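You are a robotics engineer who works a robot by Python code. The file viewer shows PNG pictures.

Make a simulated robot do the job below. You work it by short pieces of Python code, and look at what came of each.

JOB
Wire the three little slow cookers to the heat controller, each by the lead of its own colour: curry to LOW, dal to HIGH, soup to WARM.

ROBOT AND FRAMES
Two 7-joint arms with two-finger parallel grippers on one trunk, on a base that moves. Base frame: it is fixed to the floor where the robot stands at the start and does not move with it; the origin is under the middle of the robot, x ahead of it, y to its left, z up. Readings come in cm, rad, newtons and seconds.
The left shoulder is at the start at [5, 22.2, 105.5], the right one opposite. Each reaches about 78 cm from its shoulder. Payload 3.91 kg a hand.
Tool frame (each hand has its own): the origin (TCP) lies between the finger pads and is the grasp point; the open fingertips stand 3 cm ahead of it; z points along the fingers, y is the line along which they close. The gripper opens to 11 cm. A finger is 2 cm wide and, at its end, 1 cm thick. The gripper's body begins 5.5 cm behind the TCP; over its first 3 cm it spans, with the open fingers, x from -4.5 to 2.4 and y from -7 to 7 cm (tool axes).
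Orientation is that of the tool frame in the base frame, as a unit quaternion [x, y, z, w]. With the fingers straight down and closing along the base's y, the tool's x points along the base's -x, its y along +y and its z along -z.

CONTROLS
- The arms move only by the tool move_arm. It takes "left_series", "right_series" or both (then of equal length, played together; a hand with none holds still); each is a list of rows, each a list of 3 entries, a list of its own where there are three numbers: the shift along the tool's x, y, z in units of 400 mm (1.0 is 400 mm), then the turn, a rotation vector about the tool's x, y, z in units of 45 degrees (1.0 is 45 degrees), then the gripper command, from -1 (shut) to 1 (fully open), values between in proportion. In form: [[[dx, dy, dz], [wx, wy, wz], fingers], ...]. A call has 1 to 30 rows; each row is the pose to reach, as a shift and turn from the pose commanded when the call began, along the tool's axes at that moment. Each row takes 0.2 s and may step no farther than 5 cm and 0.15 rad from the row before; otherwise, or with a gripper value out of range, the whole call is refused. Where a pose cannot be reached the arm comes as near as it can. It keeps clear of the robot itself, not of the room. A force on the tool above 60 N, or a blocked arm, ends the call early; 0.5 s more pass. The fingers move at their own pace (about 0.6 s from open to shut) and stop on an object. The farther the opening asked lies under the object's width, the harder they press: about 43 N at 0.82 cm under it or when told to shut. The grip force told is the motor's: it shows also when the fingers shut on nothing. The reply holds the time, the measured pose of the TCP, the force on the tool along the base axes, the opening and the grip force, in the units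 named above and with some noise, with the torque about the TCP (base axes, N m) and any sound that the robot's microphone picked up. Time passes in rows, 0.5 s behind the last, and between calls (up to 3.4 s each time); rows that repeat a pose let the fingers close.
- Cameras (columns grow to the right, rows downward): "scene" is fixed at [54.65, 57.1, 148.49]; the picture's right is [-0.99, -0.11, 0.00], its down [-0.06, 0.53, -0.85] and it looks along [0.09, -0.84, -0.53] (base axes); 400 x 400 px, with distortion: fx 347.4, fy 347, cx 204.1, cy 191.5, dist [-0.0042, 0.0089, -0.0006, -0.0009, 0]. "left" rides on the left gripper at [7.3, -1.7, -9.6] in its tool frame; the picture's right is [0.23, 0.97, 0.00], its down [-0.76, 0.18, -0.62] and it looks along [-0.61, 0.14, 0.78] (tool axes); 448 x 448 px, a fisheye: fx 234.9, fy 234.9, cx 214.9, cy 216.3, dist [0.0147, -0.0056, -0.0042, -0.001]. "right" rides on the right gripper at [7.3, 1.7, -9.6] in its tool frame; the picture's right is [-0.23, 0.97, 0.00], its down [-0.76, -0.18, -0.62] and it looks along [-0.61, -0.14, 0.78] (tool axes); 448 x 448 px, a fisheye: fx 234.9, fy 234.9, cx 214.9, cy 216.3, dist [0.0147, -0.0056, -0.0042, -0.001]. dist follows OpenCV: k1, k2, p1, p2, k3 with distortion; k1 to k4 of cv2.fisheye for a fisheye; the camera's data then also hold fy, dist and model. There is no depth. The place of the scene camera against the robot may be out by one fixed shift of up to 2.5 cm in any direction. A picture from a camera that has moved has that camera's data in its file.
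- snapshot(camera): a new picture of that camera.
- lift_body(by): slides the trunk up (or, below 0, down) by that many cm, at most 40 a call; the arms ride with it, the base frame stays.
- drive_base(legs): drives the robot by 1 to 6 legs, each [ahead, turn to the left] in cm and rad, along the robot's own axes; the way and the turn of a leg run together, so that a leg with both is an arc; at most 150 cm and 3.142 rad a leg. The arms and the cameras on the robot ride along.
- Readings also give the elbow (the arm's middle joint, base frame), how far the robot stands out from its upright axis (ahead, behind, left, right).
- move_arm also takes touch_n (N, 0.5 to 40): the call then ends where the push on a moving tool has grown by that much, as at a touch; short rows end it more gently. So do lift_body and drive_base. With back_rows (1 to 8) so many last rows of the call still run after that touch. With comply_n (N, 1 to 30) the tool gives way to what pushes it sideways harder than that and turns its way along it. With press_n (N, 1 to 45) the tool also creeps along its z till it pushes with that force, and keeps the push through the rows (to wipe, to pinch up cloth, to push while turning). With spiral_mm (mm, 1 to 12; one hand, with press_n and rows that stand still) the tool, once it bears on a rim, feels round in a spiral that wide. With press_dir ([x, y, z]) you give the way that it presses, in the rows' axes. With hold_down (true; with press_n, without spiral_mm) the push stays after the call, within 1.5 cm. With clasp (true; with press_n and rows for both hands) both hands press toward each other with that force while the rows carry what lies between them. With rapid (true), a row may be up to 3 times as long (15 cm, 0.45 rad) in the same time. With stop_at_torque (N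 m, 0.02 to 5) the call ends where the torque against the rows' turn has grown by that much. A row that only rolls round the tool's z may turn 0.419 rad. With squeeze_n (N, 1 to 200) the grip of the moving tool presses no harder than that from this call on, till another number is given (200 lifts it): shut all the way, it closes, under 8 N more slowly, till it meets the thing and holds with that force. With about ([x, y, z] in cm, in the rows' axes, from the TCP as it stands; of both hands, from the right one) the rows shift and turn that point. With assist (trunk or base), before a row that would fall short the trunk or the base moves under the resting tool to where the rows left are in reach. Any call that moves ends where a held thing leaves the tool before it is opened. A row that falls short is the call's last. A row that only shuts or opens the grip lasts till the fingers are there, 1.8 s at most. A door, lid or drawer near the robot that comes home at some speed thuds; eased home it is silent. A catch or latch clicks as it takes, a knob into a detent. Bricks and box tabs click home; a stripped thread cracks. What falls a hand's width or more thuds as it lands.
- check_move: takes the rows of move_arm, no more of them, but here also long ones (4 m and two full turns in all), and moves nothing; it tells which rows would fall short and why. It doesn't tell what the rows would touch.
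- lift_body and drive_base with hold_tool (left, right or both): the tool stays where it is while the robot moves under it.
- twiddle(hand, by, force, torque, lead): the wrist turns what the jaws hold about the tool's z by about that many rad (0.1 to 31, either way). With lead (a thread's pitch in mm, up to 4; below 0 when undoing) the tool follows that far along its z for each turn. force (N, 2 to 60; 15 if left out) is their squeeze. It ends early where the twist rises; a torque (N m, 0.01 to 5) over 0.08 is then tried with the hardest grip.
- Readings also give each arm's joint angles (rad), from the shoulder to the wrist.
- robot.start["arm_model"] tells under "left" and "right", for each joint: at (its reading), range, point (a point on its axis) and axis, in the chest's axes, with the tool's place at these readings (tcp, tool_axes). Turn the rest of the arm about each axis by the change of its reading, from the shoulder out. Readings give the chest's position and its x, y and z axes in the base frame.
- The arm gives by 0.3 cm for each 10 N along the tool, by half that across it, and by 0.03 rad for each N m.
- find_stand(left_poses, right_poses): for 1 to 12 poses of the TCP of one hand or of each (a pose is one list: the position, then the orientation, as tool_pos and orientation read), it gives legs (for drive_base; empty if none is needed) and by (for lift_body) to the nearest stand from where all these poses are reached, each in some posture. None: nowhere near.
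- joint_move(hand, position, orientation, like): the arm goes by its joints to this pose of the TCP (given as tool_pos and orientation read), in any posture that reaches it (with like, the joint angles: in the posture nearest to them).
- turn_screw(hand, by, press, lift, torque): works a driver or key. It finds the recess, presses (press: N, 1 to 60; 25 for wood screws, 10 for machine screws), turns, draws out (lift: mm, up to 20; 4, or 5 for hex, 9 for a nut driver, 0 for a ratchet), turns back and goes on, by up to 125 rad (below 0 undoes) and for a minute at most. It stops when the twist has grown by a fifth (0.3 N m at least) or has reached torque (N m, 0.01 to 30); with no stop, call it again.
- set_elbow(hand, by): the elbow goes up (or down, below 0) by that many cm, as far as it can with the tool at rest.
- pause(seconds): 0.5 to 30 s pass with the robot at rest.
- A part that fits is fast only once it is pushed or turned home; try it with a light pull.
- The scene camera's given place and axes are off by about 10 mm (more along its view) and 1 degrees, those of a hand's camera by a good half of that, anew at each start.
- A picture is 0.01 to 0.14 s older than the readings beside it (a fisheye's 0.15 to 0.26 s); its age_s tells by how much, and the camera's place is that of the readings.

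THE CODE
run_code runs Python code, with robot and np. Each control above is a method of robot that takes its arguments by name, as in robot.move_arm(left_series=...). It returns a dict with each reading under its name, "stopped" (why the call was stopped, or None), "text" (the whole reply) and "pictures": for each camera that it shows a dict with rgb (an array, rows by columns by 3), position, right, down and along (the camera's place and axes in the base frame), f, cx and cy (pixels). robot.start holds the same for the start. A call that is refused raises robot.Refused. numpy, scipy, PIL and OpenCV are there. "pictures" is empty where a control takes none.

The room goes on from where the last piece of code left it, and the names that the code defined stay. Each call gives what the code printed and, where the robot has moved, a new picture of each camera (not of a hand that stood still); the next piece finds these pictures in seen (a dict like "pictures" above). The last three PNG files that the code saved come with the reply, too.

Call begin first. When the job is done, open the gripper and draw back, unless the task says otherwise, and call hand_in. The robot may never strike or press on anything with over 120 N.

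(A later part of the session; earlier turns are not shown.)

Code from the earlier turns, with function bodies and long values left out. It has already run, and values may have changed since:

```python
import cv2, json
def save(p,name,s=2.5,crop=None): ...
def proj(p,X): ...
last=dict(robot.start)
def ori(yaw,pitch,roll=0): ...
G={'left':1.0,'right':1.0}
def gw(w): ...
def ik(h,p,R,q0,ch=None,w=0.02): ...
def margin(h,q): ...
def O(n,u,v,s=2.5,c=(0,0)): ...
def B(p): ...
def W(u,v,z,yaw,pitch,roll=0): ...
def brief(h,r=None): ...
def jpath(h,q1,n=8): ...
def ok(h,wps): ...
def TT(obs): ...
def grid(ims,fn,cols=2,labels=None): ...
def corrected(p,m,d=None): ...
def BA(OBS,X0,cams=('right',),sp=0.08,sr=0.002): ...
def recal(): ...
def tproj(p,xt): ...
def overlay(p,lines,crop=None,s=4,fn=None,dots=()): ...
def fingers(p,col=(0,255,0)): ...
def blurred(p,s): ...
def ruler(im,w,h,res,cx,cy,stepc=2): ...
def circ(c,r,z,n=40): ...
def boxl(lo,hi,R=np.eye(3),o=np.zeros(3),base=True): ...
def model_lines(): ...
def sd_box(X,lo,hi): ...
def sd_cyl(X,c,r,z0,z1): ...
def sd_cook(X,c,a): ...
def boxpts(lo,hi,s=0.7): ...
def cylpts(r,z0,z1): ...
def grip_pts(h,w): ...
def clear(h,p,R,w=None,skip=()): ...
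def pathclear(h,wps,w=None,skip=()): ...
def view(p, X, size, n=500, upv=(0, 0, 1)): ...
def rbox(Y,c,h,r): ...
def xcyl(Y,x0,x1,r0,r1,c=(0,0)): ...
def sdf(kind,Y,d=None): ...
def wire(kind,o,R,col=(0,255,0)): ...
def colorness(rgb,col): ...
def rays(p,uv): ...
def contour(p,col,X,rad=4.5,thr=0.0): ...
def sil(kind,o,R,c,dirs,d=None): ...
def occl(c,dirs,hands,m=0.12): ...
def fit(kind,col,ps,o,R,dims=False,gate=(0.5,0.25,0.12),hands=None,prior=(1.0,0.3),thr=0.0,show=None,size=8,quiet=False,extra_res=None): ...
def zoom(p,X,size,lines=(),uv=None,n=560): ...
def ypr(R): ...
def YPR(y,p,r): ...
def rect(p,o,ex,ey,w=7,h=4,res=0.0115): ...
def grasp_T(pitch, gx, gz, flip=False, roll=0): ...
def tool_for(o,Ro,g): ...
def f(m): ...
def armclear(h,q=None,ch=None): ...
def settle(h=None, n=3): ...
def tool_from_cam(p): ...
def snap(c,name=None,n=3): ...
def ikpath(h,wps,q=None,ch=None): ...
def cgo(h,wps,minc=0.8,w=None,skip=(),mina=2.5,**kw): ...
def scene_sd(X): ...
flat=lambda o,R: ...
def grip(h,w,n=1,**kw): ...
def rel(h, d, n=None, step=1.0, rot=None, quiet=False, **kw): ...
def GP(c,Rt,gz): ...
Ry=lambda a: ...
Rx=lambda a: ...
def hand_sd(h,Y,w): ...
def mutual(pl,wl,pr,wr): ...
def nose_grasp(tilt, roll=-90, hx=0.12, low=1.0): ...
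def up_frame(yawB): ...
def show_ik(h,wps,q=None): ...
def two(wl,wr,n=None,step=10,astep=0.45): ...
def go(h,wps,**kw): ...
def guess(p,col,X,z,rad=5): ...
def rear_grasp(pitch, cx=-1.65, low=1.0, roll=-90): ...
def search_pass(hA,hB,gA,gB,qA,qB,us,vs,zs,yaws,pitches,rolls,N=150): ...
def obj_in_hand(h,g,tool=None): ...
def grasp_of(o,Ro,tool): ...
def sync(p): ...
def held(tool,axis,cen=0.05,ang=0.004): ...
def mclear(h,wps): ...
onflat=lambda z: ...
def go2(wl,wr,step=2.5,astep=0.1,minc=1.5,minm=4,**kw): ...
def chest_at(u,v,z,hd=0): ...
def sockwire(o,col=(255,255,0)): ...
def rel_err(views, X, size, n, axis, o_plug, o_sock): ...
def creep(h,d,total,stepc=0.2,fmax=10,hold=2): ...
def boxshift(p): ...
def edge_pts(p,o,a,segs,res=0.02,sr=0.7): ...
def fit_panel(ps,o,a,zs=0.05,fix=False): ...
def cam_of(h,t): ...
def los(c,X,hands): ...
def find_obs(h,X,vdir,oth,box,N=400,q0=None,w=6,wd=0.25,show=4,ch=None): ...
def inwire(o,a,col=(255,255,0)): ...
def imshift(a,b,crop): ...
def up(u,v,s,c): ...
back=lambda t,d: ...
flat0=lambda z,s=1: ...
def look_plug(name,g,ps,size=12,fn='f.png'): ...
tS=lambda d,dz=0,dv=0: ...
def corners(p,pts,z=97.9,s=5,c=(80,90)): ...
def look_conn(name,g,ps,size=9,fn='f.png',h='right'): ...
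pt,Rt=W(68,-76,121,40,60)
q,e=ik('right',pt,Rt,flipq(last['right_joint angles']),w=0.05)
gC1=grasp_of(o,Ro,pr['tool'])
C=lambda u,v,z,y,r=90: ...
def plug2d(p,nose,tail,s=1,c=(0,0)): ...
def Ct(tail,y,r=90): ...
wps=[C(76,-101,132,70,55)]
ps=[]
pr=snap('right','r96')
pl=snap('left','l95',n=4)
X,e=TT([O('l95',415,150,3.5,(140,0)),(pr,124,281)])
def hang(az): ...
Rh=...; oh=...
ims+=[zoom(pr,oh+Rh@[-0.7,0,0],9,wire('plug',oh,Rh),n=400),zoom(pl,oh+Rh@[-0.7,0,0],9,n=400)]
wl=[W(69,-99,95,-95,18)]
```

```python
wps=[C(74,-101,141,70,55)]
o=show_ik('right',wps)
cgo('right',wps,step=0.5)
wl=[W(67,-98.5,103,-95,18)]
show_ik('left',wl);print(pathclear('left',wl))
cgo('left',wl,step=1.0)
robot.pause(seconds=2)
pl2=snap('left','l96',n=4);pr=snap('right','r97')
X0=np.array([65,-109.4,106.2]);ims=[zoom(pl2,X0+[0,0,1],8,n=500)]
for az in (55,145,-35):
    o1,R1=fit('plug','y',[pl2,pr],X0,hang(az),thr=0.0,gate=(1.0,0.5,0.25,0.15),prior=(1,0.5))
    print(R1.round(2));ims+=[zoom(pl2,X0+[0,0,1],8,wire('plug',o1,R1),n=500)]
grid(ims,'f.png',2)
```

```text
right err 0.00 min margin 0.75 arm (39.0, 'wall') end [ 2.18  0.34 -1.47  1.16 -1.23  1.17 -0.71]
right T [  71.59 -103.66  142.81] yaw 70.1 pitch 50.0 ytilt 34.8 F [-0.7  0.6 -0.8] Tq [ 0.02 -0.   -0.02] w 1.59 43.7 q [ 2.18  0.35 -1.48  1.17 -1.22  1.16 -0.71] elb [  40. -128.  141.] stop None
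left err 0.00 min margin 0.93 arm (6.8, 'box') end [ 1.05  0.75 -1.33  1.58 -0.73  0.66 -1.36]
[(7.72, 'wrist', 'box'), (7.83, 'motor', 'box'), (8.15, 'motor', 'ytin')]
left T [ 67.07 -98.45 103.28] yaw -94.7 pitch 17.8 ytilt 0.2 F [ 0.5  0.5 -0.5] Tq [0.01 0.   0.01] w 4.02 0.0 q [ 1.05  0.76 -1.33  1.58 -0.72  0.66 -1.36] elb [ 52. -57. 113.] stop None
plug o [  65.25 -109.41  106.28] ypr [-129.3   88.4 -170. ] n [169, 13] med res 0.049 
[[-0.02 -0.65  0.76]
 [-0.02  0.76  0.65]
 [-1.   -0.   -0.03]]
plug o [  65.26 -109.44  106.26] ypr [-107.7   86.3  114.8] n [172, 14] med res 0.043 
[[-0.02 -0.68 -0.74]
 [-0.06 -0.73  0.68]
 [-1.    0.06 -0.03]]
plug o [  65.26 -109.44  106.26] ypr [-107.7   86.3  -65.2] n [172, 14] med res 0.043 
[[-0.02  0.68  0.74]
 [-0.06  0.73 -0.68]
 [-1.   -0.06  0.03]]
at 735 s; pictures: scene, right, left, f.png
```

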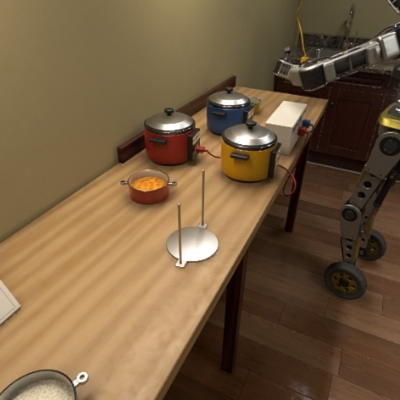

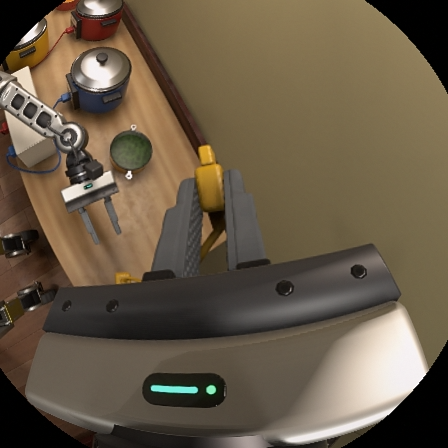

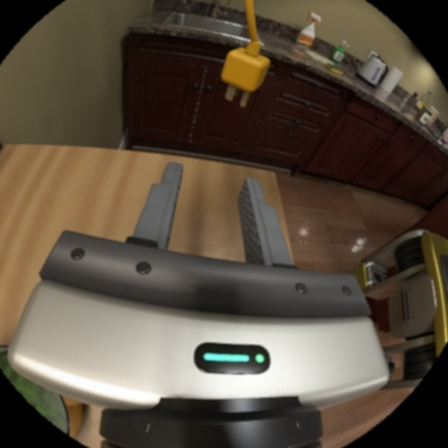

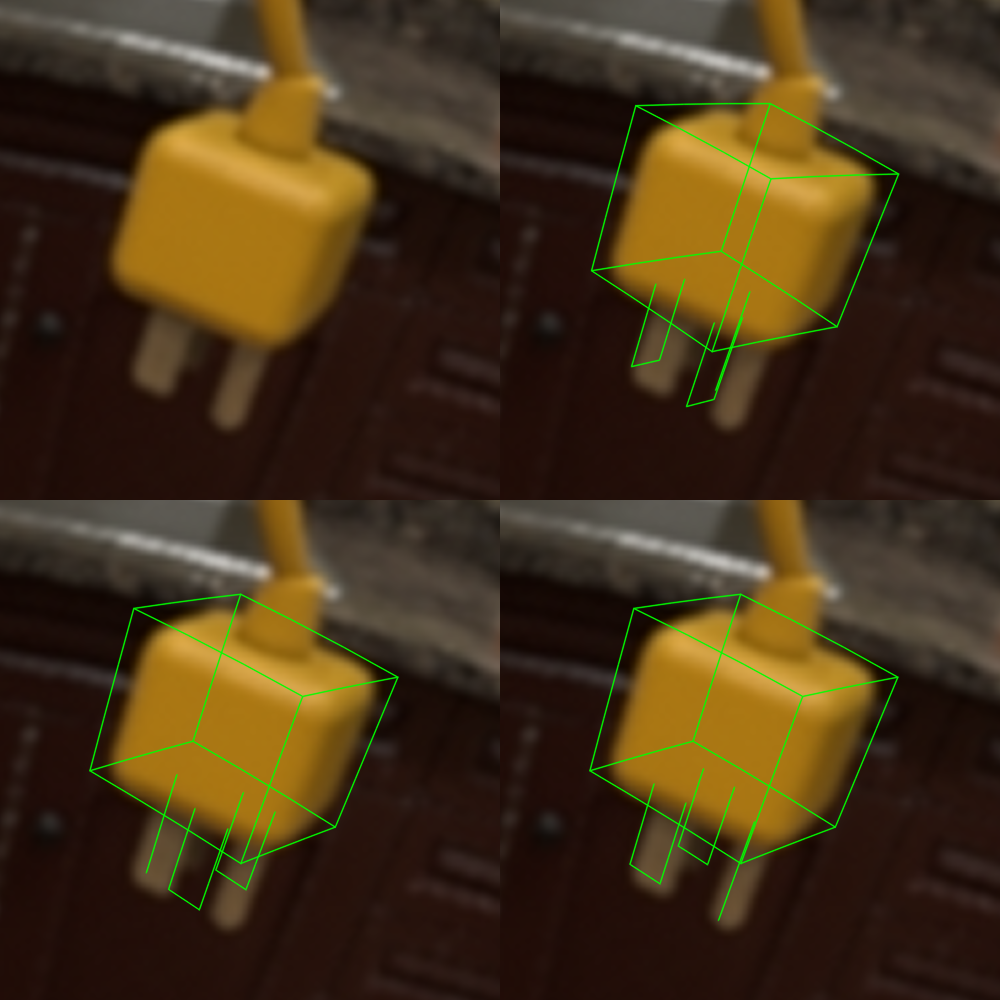

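```python
def Ct(tail,y,r=90,p=0):
    R=YPR(y,p,r);return tool_for(np.array(tail,float)+R[:,0]*4.4,R,gC1)
tail=np.array([74,-101,141])-YPR(70,0,55)[:,0]*4.4;print(tail)
qR=np.array(last['right_joint angles'])
for y in (-40,0,40,70,110,150):
    s=''
    for r in (0,25,55,90,120,150):
        o=ikpath('right',[Ct(tail-[4,0,4],y,r)]);s+=' r%d e%.1f m%.2f|'%(r,max(x[1] for x in o),min(margin('right',x[0]).min() for x in o))
    print(y,s)
cgo('right',[Ct(tail,70,30)],step=0.5,astep=0.03)
robot.pause(seconds=2)
pl2=snap('left','l97',n=4);save(pl2,'a.png',4,(150,0,330,150))
```

```text
[  72.495 -105.135  141.   ]
-40  r0 e7.6 m0.00| r25 e5.6 m0.00| r55 e1.4 m0.00| r90 e0.0 m0.32| r120 e0.0 m0.55| r150 e0.0 m0.61|
0  r0 e0.0 m0.13| r25 e0.0 m0.22| r55 e0.0 m0.39| r90 e0.0 m0.58| r120 e0.0 m0.68| r150 e0.0 m0.78|
40  r0 e0.0 m0.35| r25 e0.0 m0.60| r55 e0.0 m0.61| r90 e0.0 m0.72| r120 e0.0 m0.60| r150 e0.0 m0.51|
70  r0 e0.0 m0.19| r25 e0.0 m0.62| r55 e0.0 m0.79| r90 e0.0 m0.48| r120 e1.5 m0.03| r150 e4.3 m0.00|
110  r0 e0.0 m0.75| r25 e0.0 m0.87| r55 e0.0 m0.58| r90 e2.2 m0.00| r120 e9.5 m0.00| r150 e15.0 m0.00|
150  r0 e0.0 m0.42| r25 e0.0 m0.25| r55 e2.2 m0.00| r90 e9.6 m0.00| r120 e16.7 m0.00| r150 e24.0 m0.00|
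right T [  71.06 -103.39  142.28] yaw 70.2 pitch 50.0 ytilt 59.6 F [-0.8  0.4 -1.2] Tq [-0.02  0.    0.02] w 1.59 43.1 q [ 2.22  0.49 -1.6   1.56 -1.64  0.83 -0.53] elb [  37. -131.  141.] stop None
at 740 s; pictures: scene, right, a.png
```

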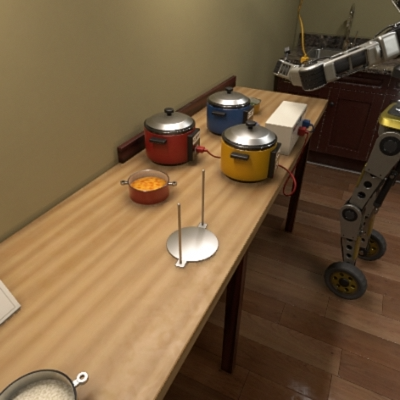

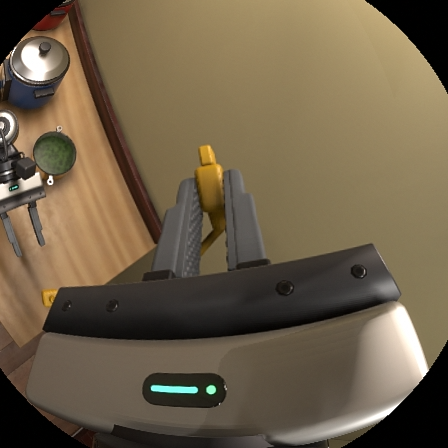

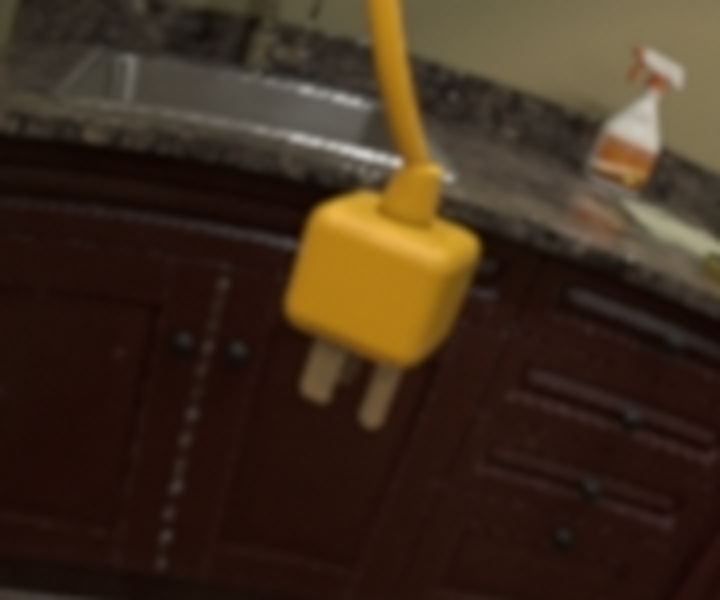

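```python
wps=[Ct([69,-104,140],115,20),Ct([65,-104,139],150,8),Ct([63,-104,139],175,0)]
o=show_ik('right',wps)
for x in o[::2]: print(x[0].round(2),round(x[1],2))
print(ok('right',wps))
```

```text
right err 0.00 min margin 0.06 arm (27.3, 'wall') end [ 1.58  0.16 -0.77  0.72 -0.43  1.95 -2.59]
[ 2.12  0.57 -1.5   1.59 -1.48  0.75 -0.82] 0.0
[ 1.85  0.62 -1.21  1.54 -1.1   0.82 -1.5 ] 0.0
[ 1.64  0.55 -0.96  1.38 -0.8   1.1  -2.04] 0.0
[ 1.54  0.41 -0.83  1.15 -0.59  1.47 -2.39] 0.0
[ 1.58  0.16 -0.77  0.72 -0.43  1.95 -2.59] 0.0
True
at 740 s; pictures: scene
```

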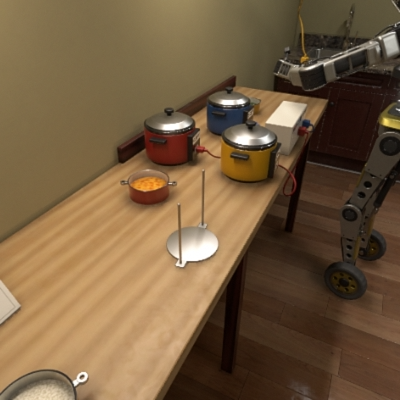

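```python
wps=[Ct([69,-104,140],115,20),Ct([64,-104,139],150,0),Ct([61,-103,139],168,-15)]
o=show_ik('right',wps)
cgo('right',wps,step=0.5,astep=0.04)
robot.pause(seconds=3)
pl2=snap('left','l98',n=4);pr=snap('right','r98');save(pl2,'a.png',4,(150,0,330,150))
```

```text
right err 0.00 min margin 0.32 arm (28.5, 'table') end [ 1.33  0.28 -0.66  1.16 -0.4   1.58 -2.68]
right T [  59.46 -104.89  138.11] yaw -13.2 pitch -131.1 ytilt 75.0 F [ 0.1 -0.2 -0.2] Tq [0.01 0.01 0.02] w 1.59 42.7 q [ 1.34  0.3  -0.69  1.17 -0.38  1.58 -2.7 ] elb [  45. -128.  119.] stop None
at 757 s; pictures: scene, right, a.png
```

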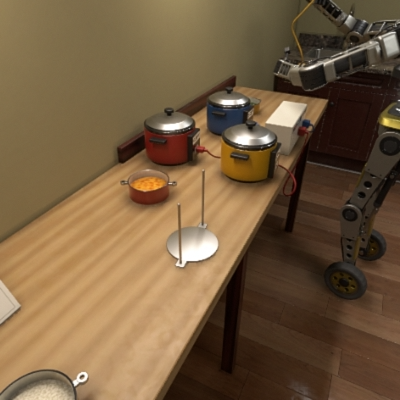

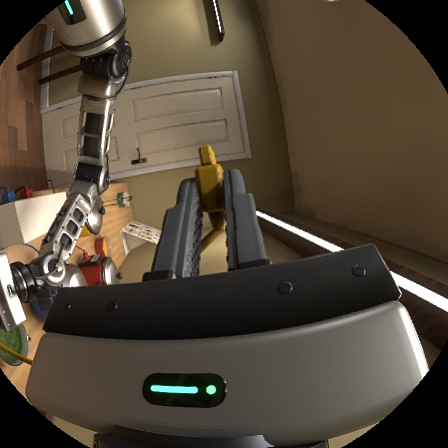

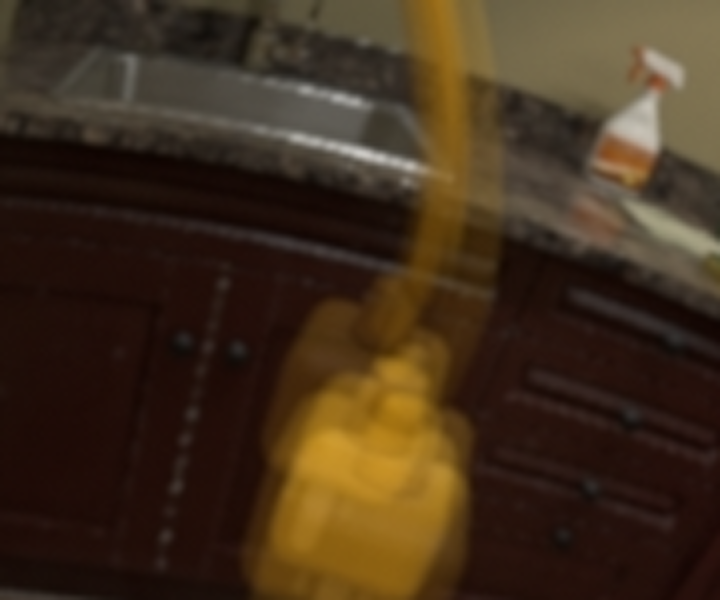

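```python
cgo('left',[W(68,-91,106,-95,22)],step=1.5)
robot.pause(seconds=12)
ps=[]
for i in range(4):
    ps.append(snap('left','l99_%d'%i,n=1));robot.pause(seconds=0.5)
grid([cv2.resize(p['rgb'][20:180,150:310],None,fx=3.5,fy=3.5,interpolation=cv2.INTER_CUBIC) for p in ps],'f.png',2)
```

```text
left T [ 68.09 -91.08 105.85] yaw -95.1 pitch 22.2 ytilt -0.1 F [ 0.2  1.  -0.2] Tq [-0.01  0.02 -0.03] w 4.02 0.1 q [ 1.11  0.95 -1.3   1.64 -0.72  0.81 -1.32] elb [ 50. -53. 116.] stop None
at 776 s; pictures: scene, left, f.png
```

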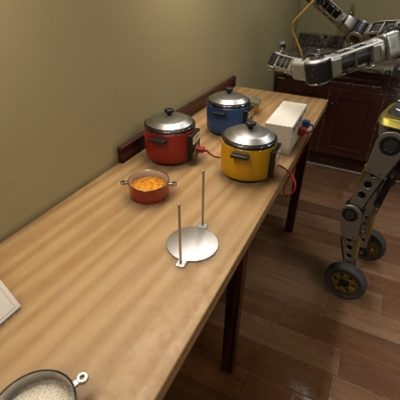

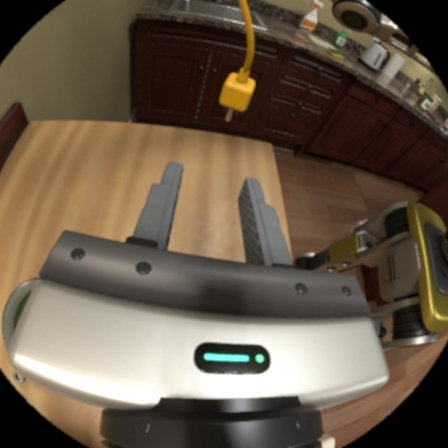

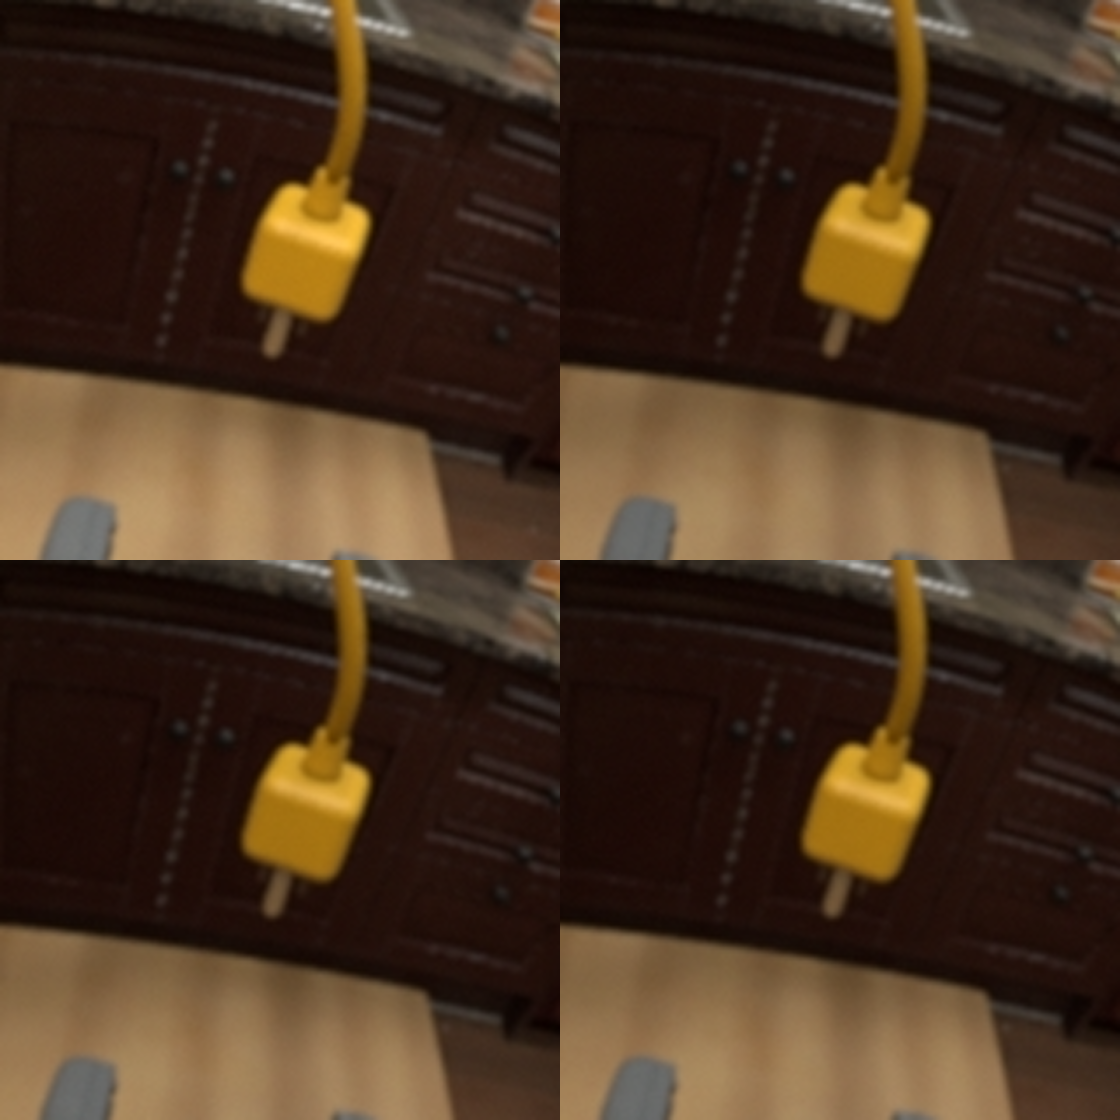

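```python
ims=[]
for i,(tl,y,r) in enumerate([([65,-107,139],140,-15),([67,-107,139],110,-15),([69,-107,139],80,-12)]):
    wps=[Ct(tl,y,r)];o=show_ik('right',wps)
    cgo('right',wps,step=0.4,astep=0.03)
    robot.pause(seconds=3)
    p=snap('left','l100_%d'%i,n=1);ims.append(cv2.resize(p['rgb'][0:180,140:320],None,fx=3,fy=3,interpolation=cv2.INTER_CUBIC))
grid(ims,'f.png',3)
```

```text
right err 0.00 min margin 0.30 arm (29.2, 'table') end [ 1.26  0.52 -0.66  1.43 -0.54  1.15 -2.67]
right T [  62.8  -107.94  138.4 ] yaw -41.3 pitch -131.6 ytilt 75.0 F [ 0.4  0.7 -0.1] Tq [ 0.02 -0.    0.05] w 1.59 43.2 q [ 1.27  0.53 -0.68  1.42 -0.52  1.15 -2.68] elb [  41. -134.  118.] stop None
right err 0.00 min margin 0.37 arm (31.4, 'table') end [ 1.33  0.77 -0.9   1.83 -0.87  0.43 -2.39]
right T [  64.46 -106.68  138.29] yaw -68.2 pitch -128.1 ytilt 75.2 F [-0.9 -0.8 -0.8] Tq [0.02 0.02 0.01] w 1.59 42.9 q [ 1.32  0.77 -0.89  1.83 -0.87  0.42 -2.38] elb [  36. -139.  120.] stop None
right err 0.00 min margin 0.47 arm (41.0, 'table') end [ 2.36  0.71 -2.1   2.05 -0.23 -0.52 -2.5 ]
right T [  66.94 -105.47  138.61] yaw -99.5 pitch -129.3 ytilt 77.4 F [ 0.7 -0.1  0.1] Tq [ 0.06 -0.01  0.02] w 1.59 43.1 q [ 2.5   0.63 -2.27  2.04 -0.37 -0.57 -2.25] elb [  31. -134.  143.] stop None
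at 797 s; pictures: scene, right, f.png
```

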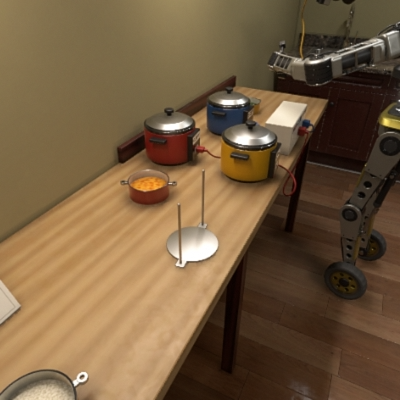

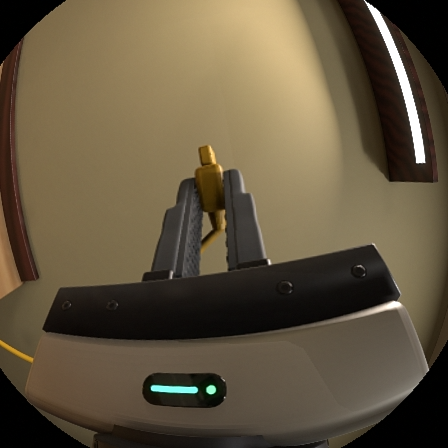

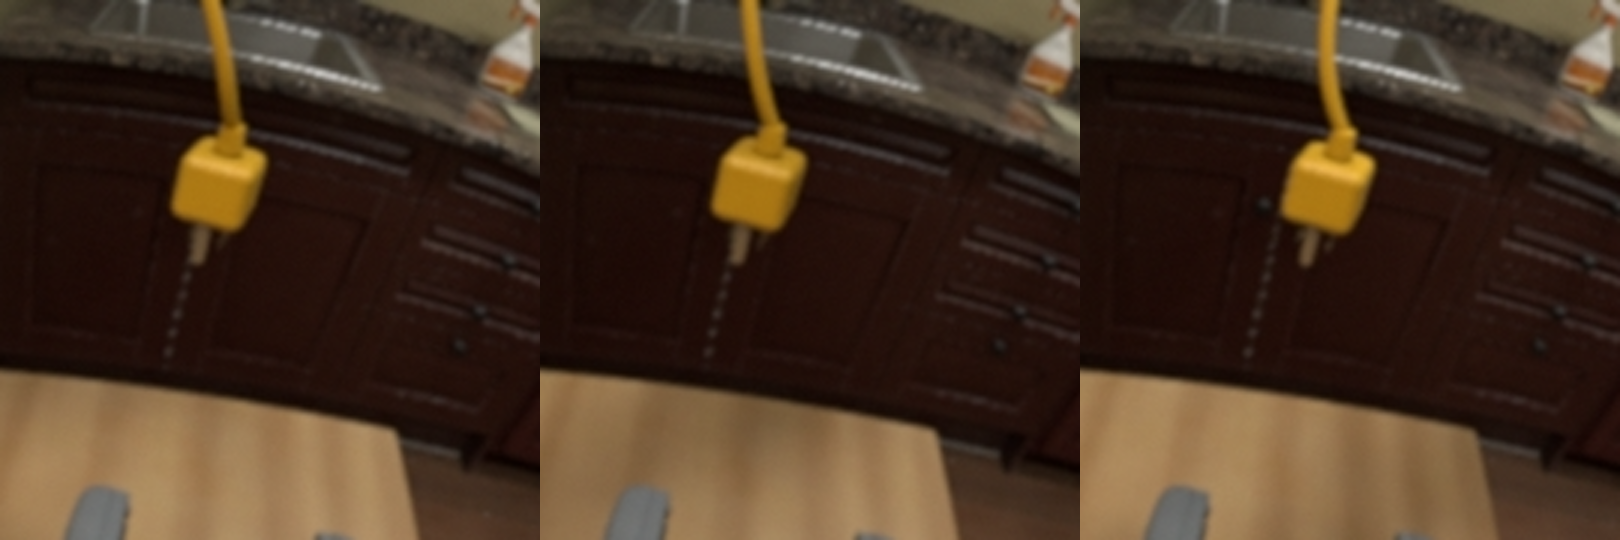

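```python
pa=snap('left','l101',n=3)
o1,R1=fit('plug','y',[pa],[66,-108,103.5],hang(-90),thr=0.0,gate=(3,1.5,0.8,0.4,0.2),prior=(3,0.5),show='f.png');print(R1.round(2))
c=o1+R1@[-1.4,0,0]
def Hg(c,yaw,pitch,d=0,roll=0): # left hand with the pad point (2 cm ahead of the TCP) at c, d cm short
    R=ori(yaw,pitch,roll);return GP(c,R,2.0+d)
wps=[Hg(c,-70,22,10),Hg(c,-35,22,8),Hg(c,-3,22,7)]
o=show_ik('left',wps+[Hg(c,-3,22,0)]);print(pathclear('left',wps),mclear('left',wps))
for x in o[::2]: print(x[0].round(2),round(x[1],2))
```

```text
plug o [  67.21 -101.66  108.6 ] ypr [ 148.7   50.3 -119.8] n [136] med res 0.074 
[[-0.55  0.83 -0.12]
 [ 0.33  0.08 -0.94]
 [-0.77 -0.55 -0.32]]
left err 0.28 min margin 0.00 arm (11.1, 'box') end [ 1.8   0.1  -2.    1.94 -2.56  1.7   2.13]
[(11.89, 'motor', 'box'), (12.07, 'wrist', 'box'), (13.52, 'body', 'box')] (9.71, 'cam', 'cam')
[ 1.18  1.05 -1.37  1.85 -0.83  0.59 -1.09] 0.0
[ 1.34  1.16 -1.42  2.2  -1.73  0.39  0.05] 0.0
[ 1.02  0.87 -1.14  2.43 -2.75  1.05  1.  ] 0.0
[ 1.94  0.36 -2.04  2.38 -2.72  1.53  2.07] 0.0
[ 1.83  0.04 -1.9   2.1  -2.45  1.91  2.2 ] 0.0
[ 1.8   0.1  -2.    1.94 -2.56  1.7   2.13] 0.0
at 797 s; pictures: f.png
```

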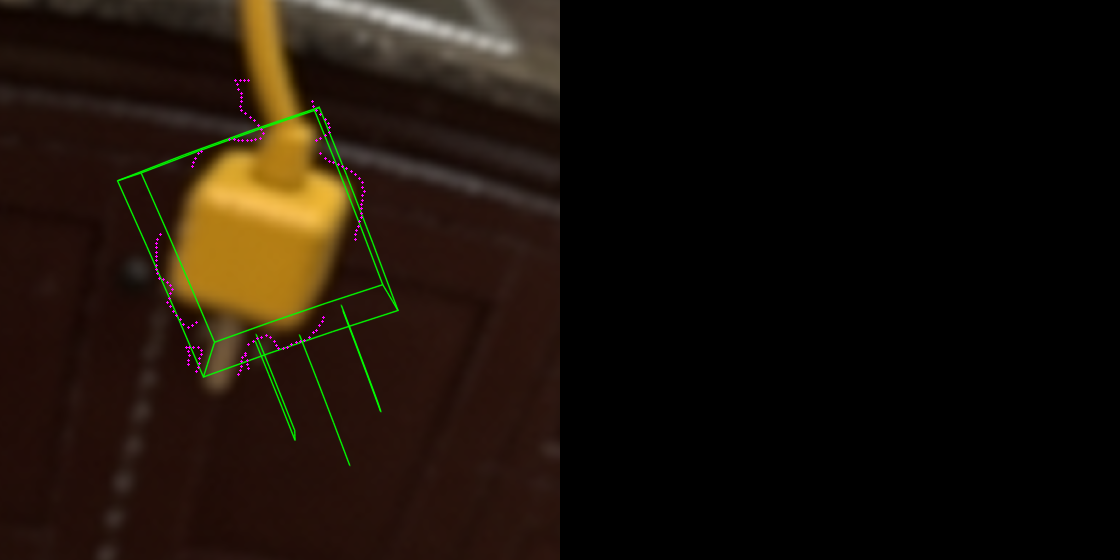

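```python
qL=np.array(last['left_joint angles'])
for cc in ([70,-92,106],[74,-92,106],[74,-98,106],[70,-88,108]):
    cc=np.array(cc,float)
    for pit in (20,35):
        o=ikpath('left',[Hg(cc,-80,pit,10),Hg(cc,-40,pit,9),Hg(cc,0,pit,7),Hg(cc,0,pit,0),Hg(cc,-50,pit,0),Hg(cc,-100,pit,0)])
        print(cc,pit,'err %.2f'%max(x[1] for x in o),'m %.2f'%min(margin('left',x[0]).min() for x in o),'j6 %.2f'%min(abs(x[0][5]) for x in o),min(x[2] for x in o))
```

```text
[ 70. -92. 106.] 20 err 13.62 m 0.00 j6 0.29 (0.6, 'box')
[ 70. -92. 106.] 35 err 0.00 m 0.00 j6 0.52 (12.4, 'box')
[ 74. -92. 106.] 20 err 3.64 m 0.00 j6 0.37 (4.1, 'box')
[ 74. -92. 106.] 35 err 0.00 m 0.08 j6 0.54 (13.1, 'box')
[ 74. -98. 106.] 20 err 0.00 m 0.15 j6 0.13 (11.6, 'box')
[ 74. -98. 106.] 35 err 0.00 m 0.09 j6 0.52 (13.2, 'box')
[ 70. -88. 108.] 20 err 2.73 m 0.00 j6 0.18 (2.1, 'box')
[ 70. -88. 108.] 35 err 0.37 m 0.00 j6 0.57 (13.2, 'box')
at 797 s; pictures: none, as the robot has not moved
```

```python
for cc in ([78,-102,106],[80,-100,106],[82,-104,106]):
    cc=np.array(cc,float)
    for pit in (25,32):
        o=ikpath('left',[Hg(cc,-80,pit,10),Hg(cc,-40,pit,9),Hg(cc,0,pit,7),Hg(cc,0,pit,0),Hg(cc,-50,pit,0),Hg(cc,-100,pit,0)])
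        print(cc,pit,'err %.2f'%max(x[1] for x in o),'m %.2f'%min(margin('left',x[0]).min() for x in o),'j6 %.2f'%min(abs(x[0][5]) for x in o),min(x[2] for x in o))
for tl,y,r in (([82,-101,139],80,-12),([82,-101,139],60,0),([83,-101,139],40,0),([83,-101,139],50,30)):
    show_ik('right',[Ct(tl,y,r)])
```

```text
[  78. -102.  106.] 25 err 0.00 m 0.00 j6 0.05 (11.0, 'box')
[  78. -102.  106.] 32 err 0.00 m 0.00 j6 0.49 (12.2, 'box')
[  80. -100.  106.] 25 err 0.00 m 0.00 j6 0.05 (11.7, 'box')
[  80. -100.  106.] 32 err 0.00 m 0.01 j6 0.53 (12.2, 'box')
[  82. -104.  106.] 25 err 0.59 m 0.00 j6 0.08 (11.9, 'box')
[  82. -104.  106.] 32 err 0.40 m 0.05 j6 0.51 (12.6, 'box')
right err 0.00 min margin 0.33 arm (36.0, 'wall') end [ 2.19  0.27 -2.12  1.44 -0.48 -0.41 -2.13]
right err 0.00 min margin 0.14 arm (38.0, 'wall') end [ 2.5  -0.05 -2.43  1.41  0.47 -0.51 -2.36]
right err 0.00 min margin 0.18 arm (36.2, 'wall') end [ 2.39 -0.22 -2.33  1.16  0.93 -0.85 -2.8 ]
right err 3.29 min margin 0.00 arm (37.0, 'wall') end [ 2.51 -0.11 -2.38  1.19  1.57 -0.49 -3.  ]
at 797 s; pictures: none, as the robot has not moved
```

```python
_colorness0=colorness
def colorness(rgb,col):
    if col!='Y': return _colorness0(rgb,col)
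    f=rgb.astype(np.float32)+4;r,g,b=f[...,0],f[...,1],f[...,2];a=(r+g)/2-b
    return np.minimum(a/((r+g)/2)-0.6,(a-68)/200)
vert=lambda s=0.02:(lambda o,R:np.repeat([R[0,0],R[1,0]],20)/s)
o1,R1=fit('plug','Y',[pa],[66,-108,103.5],hang(-90),thr=0.0,gate=(3,1.5,0.8,0.4,0.2),prior=(3,0.5),extra_res=vert(0.01));print(R1.round(2))
cgo('left',[W(63,-82,110,-65,32)],step=1.5)
cgo('right',[Ct([77,-100,139],80,-12)],step=0.25)
robot.pause(seconds=8)
pa=snap('left','l102',n=3)
o1,R1=fit('plug','Y',[pa],o1+[8,7,0],R1,thr=0.0,gate=(2,1.5,0.8,0.4,0.2),prior=(2,0.5),extra_res=vert(0.01),show='f.png');print(R1.round(2))
```

```text
plug o [  68.52 -101.45  105.34] ypr [166.7  90.  -89.5] n [23] med res 0.001 
[[-0.    0.97 -0.24]
 [ 0.   -0.24 -0.97]
 [-1.   -0.    0.  ]]
left T [ 62.95 -81.89 110.05] yaw -65.0 pitch 31.7 ytilt -0.2 F [ 0.2  0.4 -0.3] Tq [0.01 0.04 0.04] w 4.02 0.1 q [ 1.35  1.46 -1.51  2.26 -1.47  0.46 -0.26] elb [ 39. -44. 123.] stop None
right T [ 75.2  -98.5  138.42] yaw -100.9 pitch -130.9 ytilt 78.0 F [-0.3 -0.3 -1.2] Tq [-0.    0.04 -0.01] w 1.59 42.5 q [ 2.33  0.3  -2.18  1.67 -0.33 -0.55 -2.21] elb [  38. -127.  143.] stop None
code181:12: UserWarning: Gimbal lock detected. Setting third angle to zero since it is not possible to uniquely determine all angles.
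  o1,R1=fit('plug','Y',[pa],o1+[8,7,0],R1,thr=0.0,gate=(2,1.5,0.8,0.4,0.2),prior=(2,0.5),extra_res=vert(0.01),show='f.png');print(R1.round(2))
plug o [ 76.52 -94.45 105.34] ypr [-103.8   90.     0. ] n [0] med res 0.000 
[[-0.    0.97 -0.24]
 [ 0.   -0.24 -0.97]
 [-1.   -0.    0.  ]]
at 817 s; pictures: scene, right, left, f.png
```

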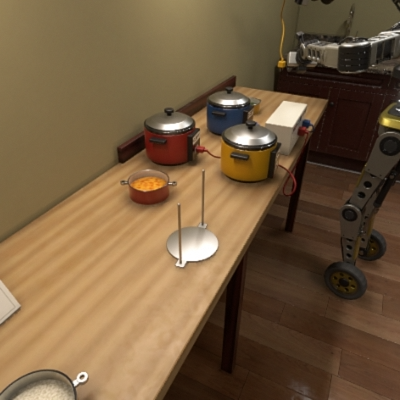

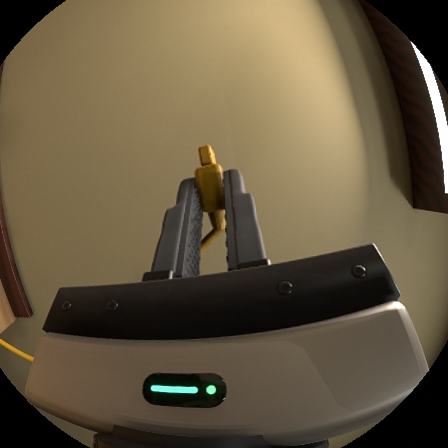

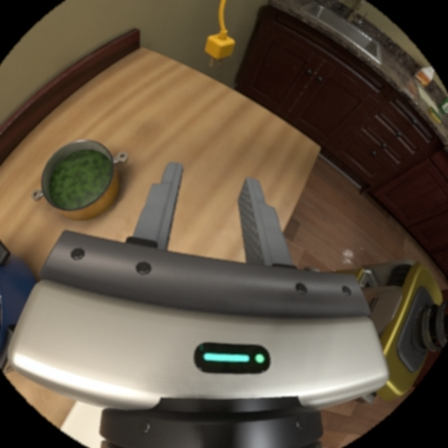

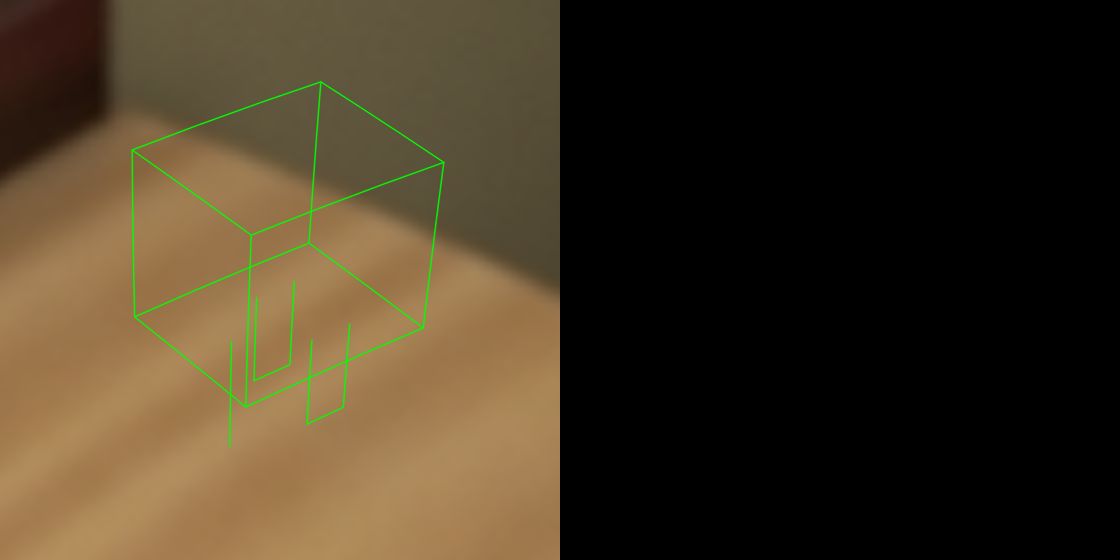

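```python
import warnings;warnings.filterwarnings('ignore')
ps=snap('scene','s70')
c,e=TT([(pa,220,46),(ps,282,63.5)]);print(c,e)
wps=[Hg(c,-45,32,12),Hg(c,-12,32,8)]
o=show_ik('left',wps);print(pathclear('left',wps),mclear('left',wps))
cgo('left',wps,step=1.5,g=gw(5.5));G['left']=gw(5.5)
pb=snap('left','l103',n=3)
def ycen(p,X,rad=5):
    c=proj(p,B(X));r=int(rad*235/np.linalg.norm(B(X)-p['position']));m=(colorness(p['rgb'],'Y')>0).astype(np.uint8)
    k=max(3,int(1.2*235/np.linalg.norm(B(X)-p['position'])));m=cv2.morphologyEx(m,cv2.MORPH_OPEN,cv2.getStructuringElement(cv2.MORPH_ELLIPSE,(k|1,k|1)))
    yy,xx=np.nonzero(m);s=np.hypot(xx-c[0],yy-c[1])<r;return (p,xx[s].mean(),yy[s].mean())
c,e=TT([ycen(pa,c),ycen(pb,c)]);print(c,e)
o1,R1=fit('plug','Y',[pa,pb],c+[0,0,-1.4],hang(-100),thr=0.0,gate=(0.8,0.4,0.2),prior=(0.5,0.5),extra_res=vert(0.03),show='f.png');print(R1.round(2))
```

```text
[  74.52 -104.05  105.81] [0.5, 0.1]
left err 0.00 min margin 0.06 arm (13.5, 'box') end [ 1.3   0.29 -1.42  1.98 -2.81  1.74  1.48]
[(11.62, 'motor', 'box'), (13.32, 'body', 'box'), (14.29, 'wrist', 'box')] (6.78, 'cam', 'body')
left T [  66.26 -102.4   111.17] yaw -11.7 pitch 31.9 ytilt -0.1 F [-0.1 -0.4 -0.1] Tq [-0.05  0.   -0.02] w 5.51 0.1 q [ 1.42  0.29 -1.53  1.97 -2.72  1.7   1.59] elb [ 58. -71. 120.] stop None
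[  74.87 -104.45  105.69] [0.5, 0.8]
plug o [  74.86 -104.43  104.28] ypr [-37.3  87.5  66.6] n [97, 140] med res 0.046 
[[ 0.03  0.97 -0.24]
 [-0.03 -0.24 -0.97]
 [-1.    0.04  0.02]]
at 820 s; pictures: scene, left, f.png
```

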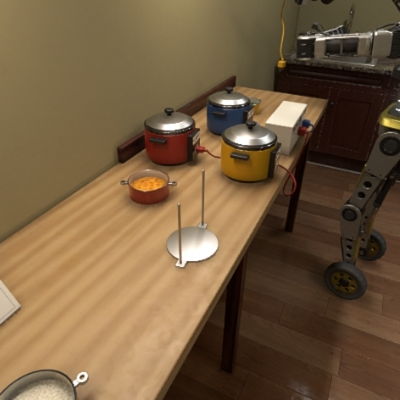

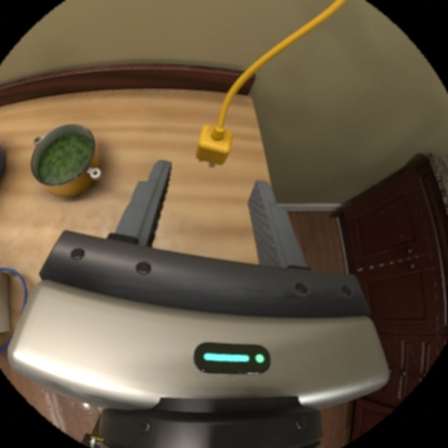

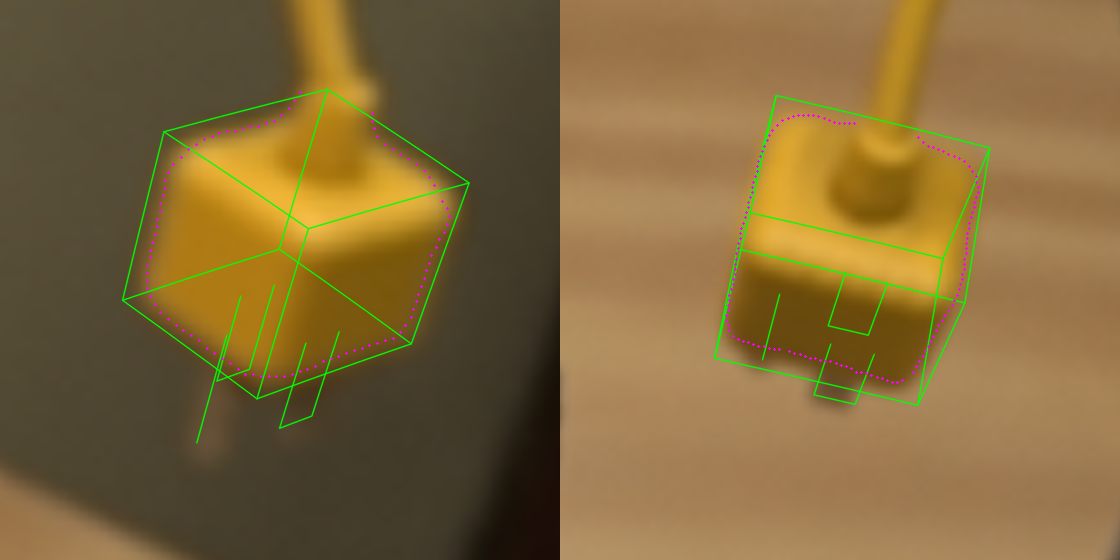

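```python
c=o1+R1@[-1.4,0,0];sync(pb)
rot=[Hg(c,-45,32),Hg(c,-80,32),Hg(c,-110,32)]
o=show_ik('left',[Hg(c,-14,32,4),Hg(c,-14,32)]+rot);print(mclear('left',[Hg(c,-14,32)]+rot))
cgo('left',[Hg(c,-14,32,4),Hg(c,-14,32)],step=0.7)
p=snap('left','l104',n=1);save(p,'a.png',2)
grip('left',0,n=4,squeeze_n=10);brief('left')
assert 2.7<last['left_width']<3.2
cgo('left',rot,step=1.0,astep=0.08)
p=snap('left','l105',n=1)
```

```text
left err 0.00 min margin 0.08 arm (13.0, 'box') end [ 1.3   0.28 -1.21  0.8  -0.96  1.3  -1.38]
(6.65, 'cam', 'body')
left T [  73.16 -104.13  106.53] yaw -14.2 pitch 32.3 ytilt -0.0 F [0.1 0.1 0.1] Tq [ 0.02 -0.   -0.03] w 5.51 0.1 q [ 1.42  0.28 -1.64  1.7  -2.75  1.38  1.55] elb [ 58. -71. 119.] stop None
left T [  73.17 -104.07  106.5 ] yaw -14.2 pitch 32.3 ytilt -0.0 F [-0.5  0.3  0. ] Tq [ 0.03 -0.01  0.  ] w 2.93 7.0 q [ 1.42  0.29 -1.64  1.7  -2.75  1.38  1.55] elb [ 58. -71. 119.] stop None
left T [  75.37 -102.7   106.75] yaw -109.9 pitch 32.2 ytilt 0.1 F [ 0.8 -0.4 -0.2] Tq [-0.02  0.    0.  ] w 2.93 8.2 q [ 1.77  0.14 -2.55  0.81 -2.71 -1.17  1.27] elb [ 57. -75. 128.] stop None
at 831 s; pictures: scene, left, a.png
```

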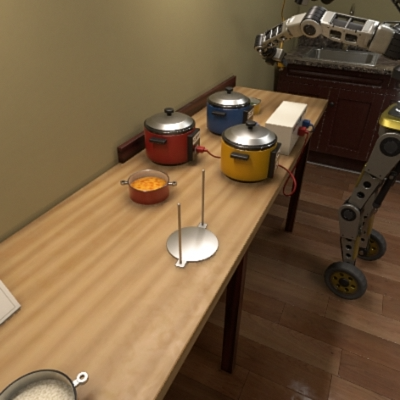

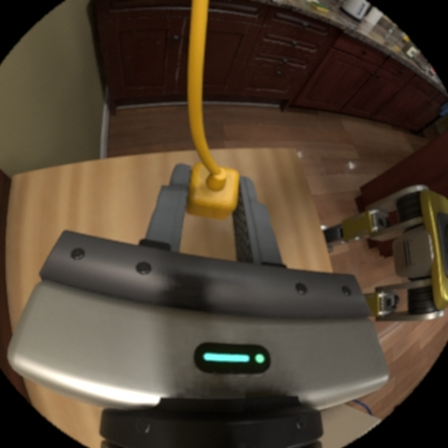

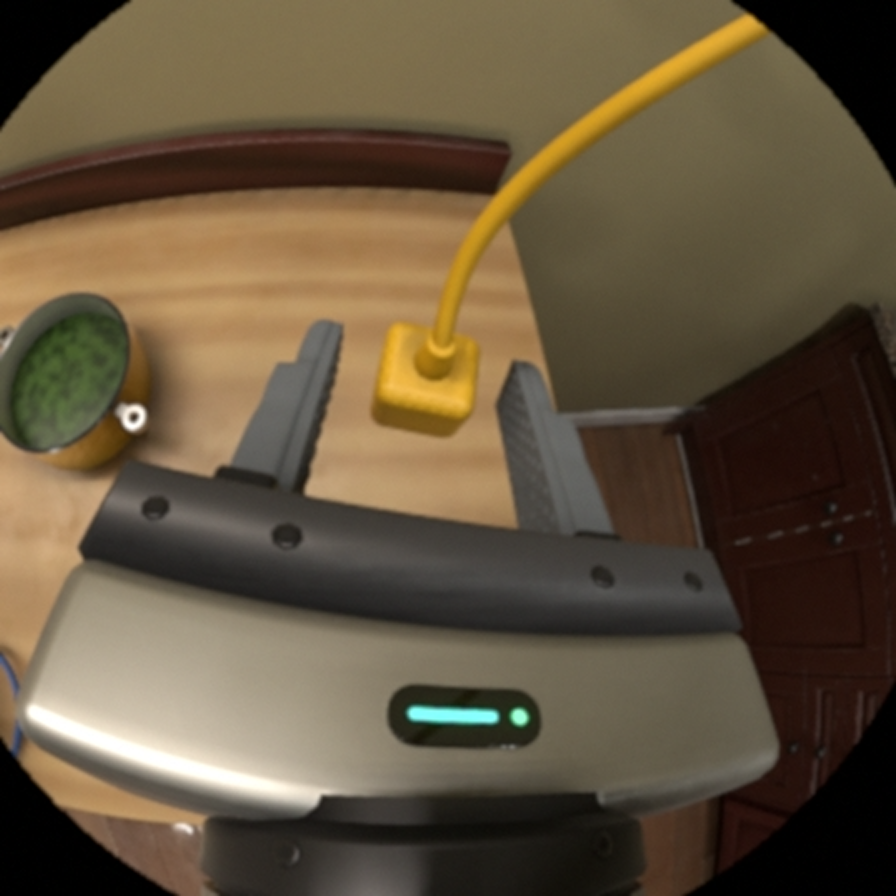

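```python
grip('left',3.4,n=3);grip('left',6,n=2)
robot.pause(seconds=4)
ps_=[]
for i in range(2):
    ps_.append(snap('left','l106_%d'%i,n=1));robot.pause(seconds=1)
grid([cv2.resize(p['rgb'][110:270,135:295],None,fx=3.5,fy=3.5,interpolation=cv2.INTER_CUBIC) for p in ps_],'f.png',2)
```

```text
at 839 s; pictures: scene, left, f.png
```

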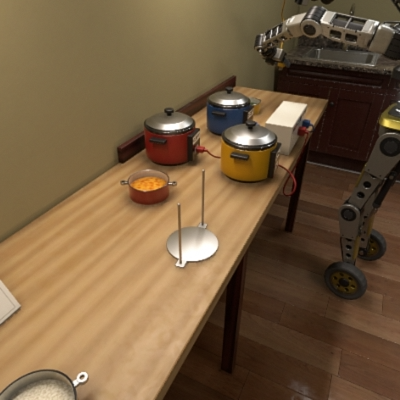

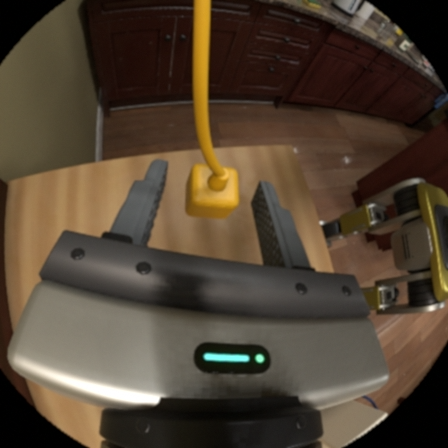

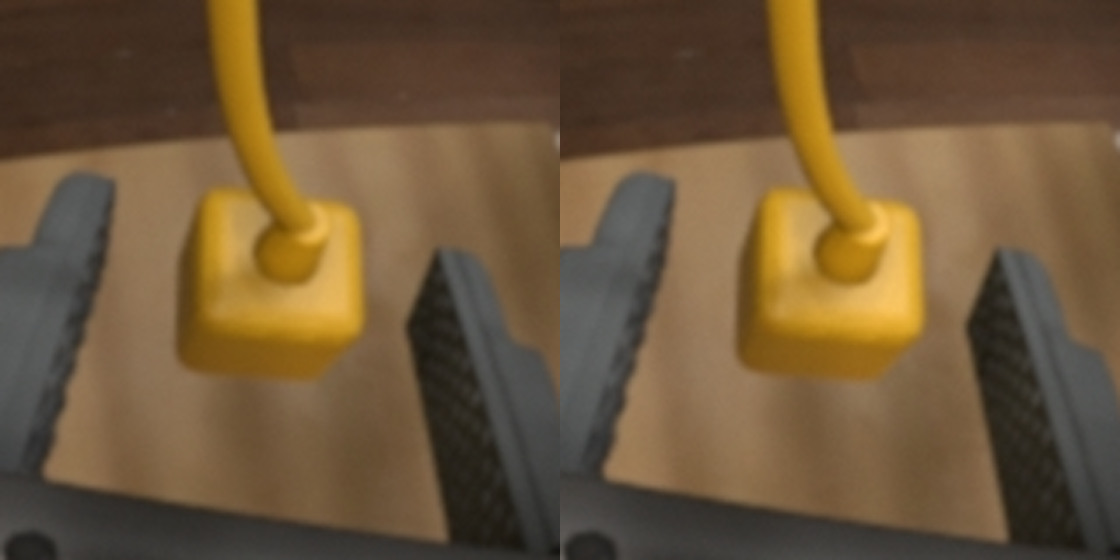

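```python
pa=snap('left','l107',n=3)
cgo('left',[Hg(c,-110,32,5),Hg(c+[-4,2,0],-100,34,13)],step=1.0)
pa2=snap('left','l108',n=3)
o1,R1=fit('plug','Y',[pa,pa2],o1,hang(165),thr=0.0,gate=(0.8,0.4,0.2),prior=(0.3,0.3),extra_res=vert(0.03),show='f.png');print(R1.round(2))
pt,Rt=Hg(c,-30,34,13);q,e=ik('left',pt,Rt,np.array([1.5,0.5,-1.55,2.1,-2.5,1.4,1.3]),w=0.05);print(q.round(2),e);jpath('left',q)
```

```text
CHECK: left hand would fall short: row 2 (row 2: joint 3, 5 at its end (1 is at the shoulder); short by 2.2 cm and 0.035 rad; another posture of the arm reaches the last pose; with assist the robot looks for a place from which the rows are in reach)
Traceback (most recent call last):
  File "code185", line 2, in <module>
    cgo('left',[Hg(c,-110,32,5),Hg(c+[-4,2,0],-100,34,13)],step=1.0)
    ~~~^^^^^^^^^^^^^^^^^^^^^^^^^^^^^^^^^^^^^^^^^^^^^^^^^^^^^^^^^^^^^
  File "code41", line 15, in cgo
    if not ok(h,wps): raise RuntimeError('not in reach')
                      ^^^^^^^^^^^^^^^^^^^^^^^^^^^^^^^^^^
RuntimeError: not in reach
at 839 s; pictures: scene
```

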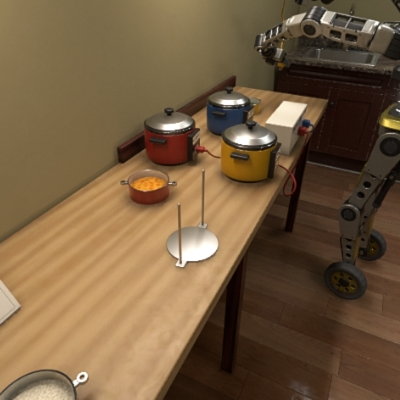

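```python
for w in ([Hg(c,-110,32,5)],[Hg(c+[1.2,3.3,0],-110,32,2),Hg(c+[2,8,0],-110,28,2)],[Hg(c+[1.2,3.3,0],-110,32,2),Hg(c+[0,8,-1],-100,22,2)]):
    print(ok('left',w));o=show_ik('left',w)
```

```text
True
left err 0.00 min margin 0.00 arm (17.5, 'wall') end [ 1.81  0.21 -2.57  0.77 -2.73 -1.27  1.28]
True
left err 0.00 min margin 0.00 arm (14.4, 'soup') end [ 1.72  0.31 -2.55  0.69 -2.73 -1.4   1.19]
True
left err 0.00 min margin 0.00 arm (11.0, 'soup') end [ 1.81  0.49 -2.52  1.13 -2.64 -1.07  1.08]
at 839 s; pictures: scene
```

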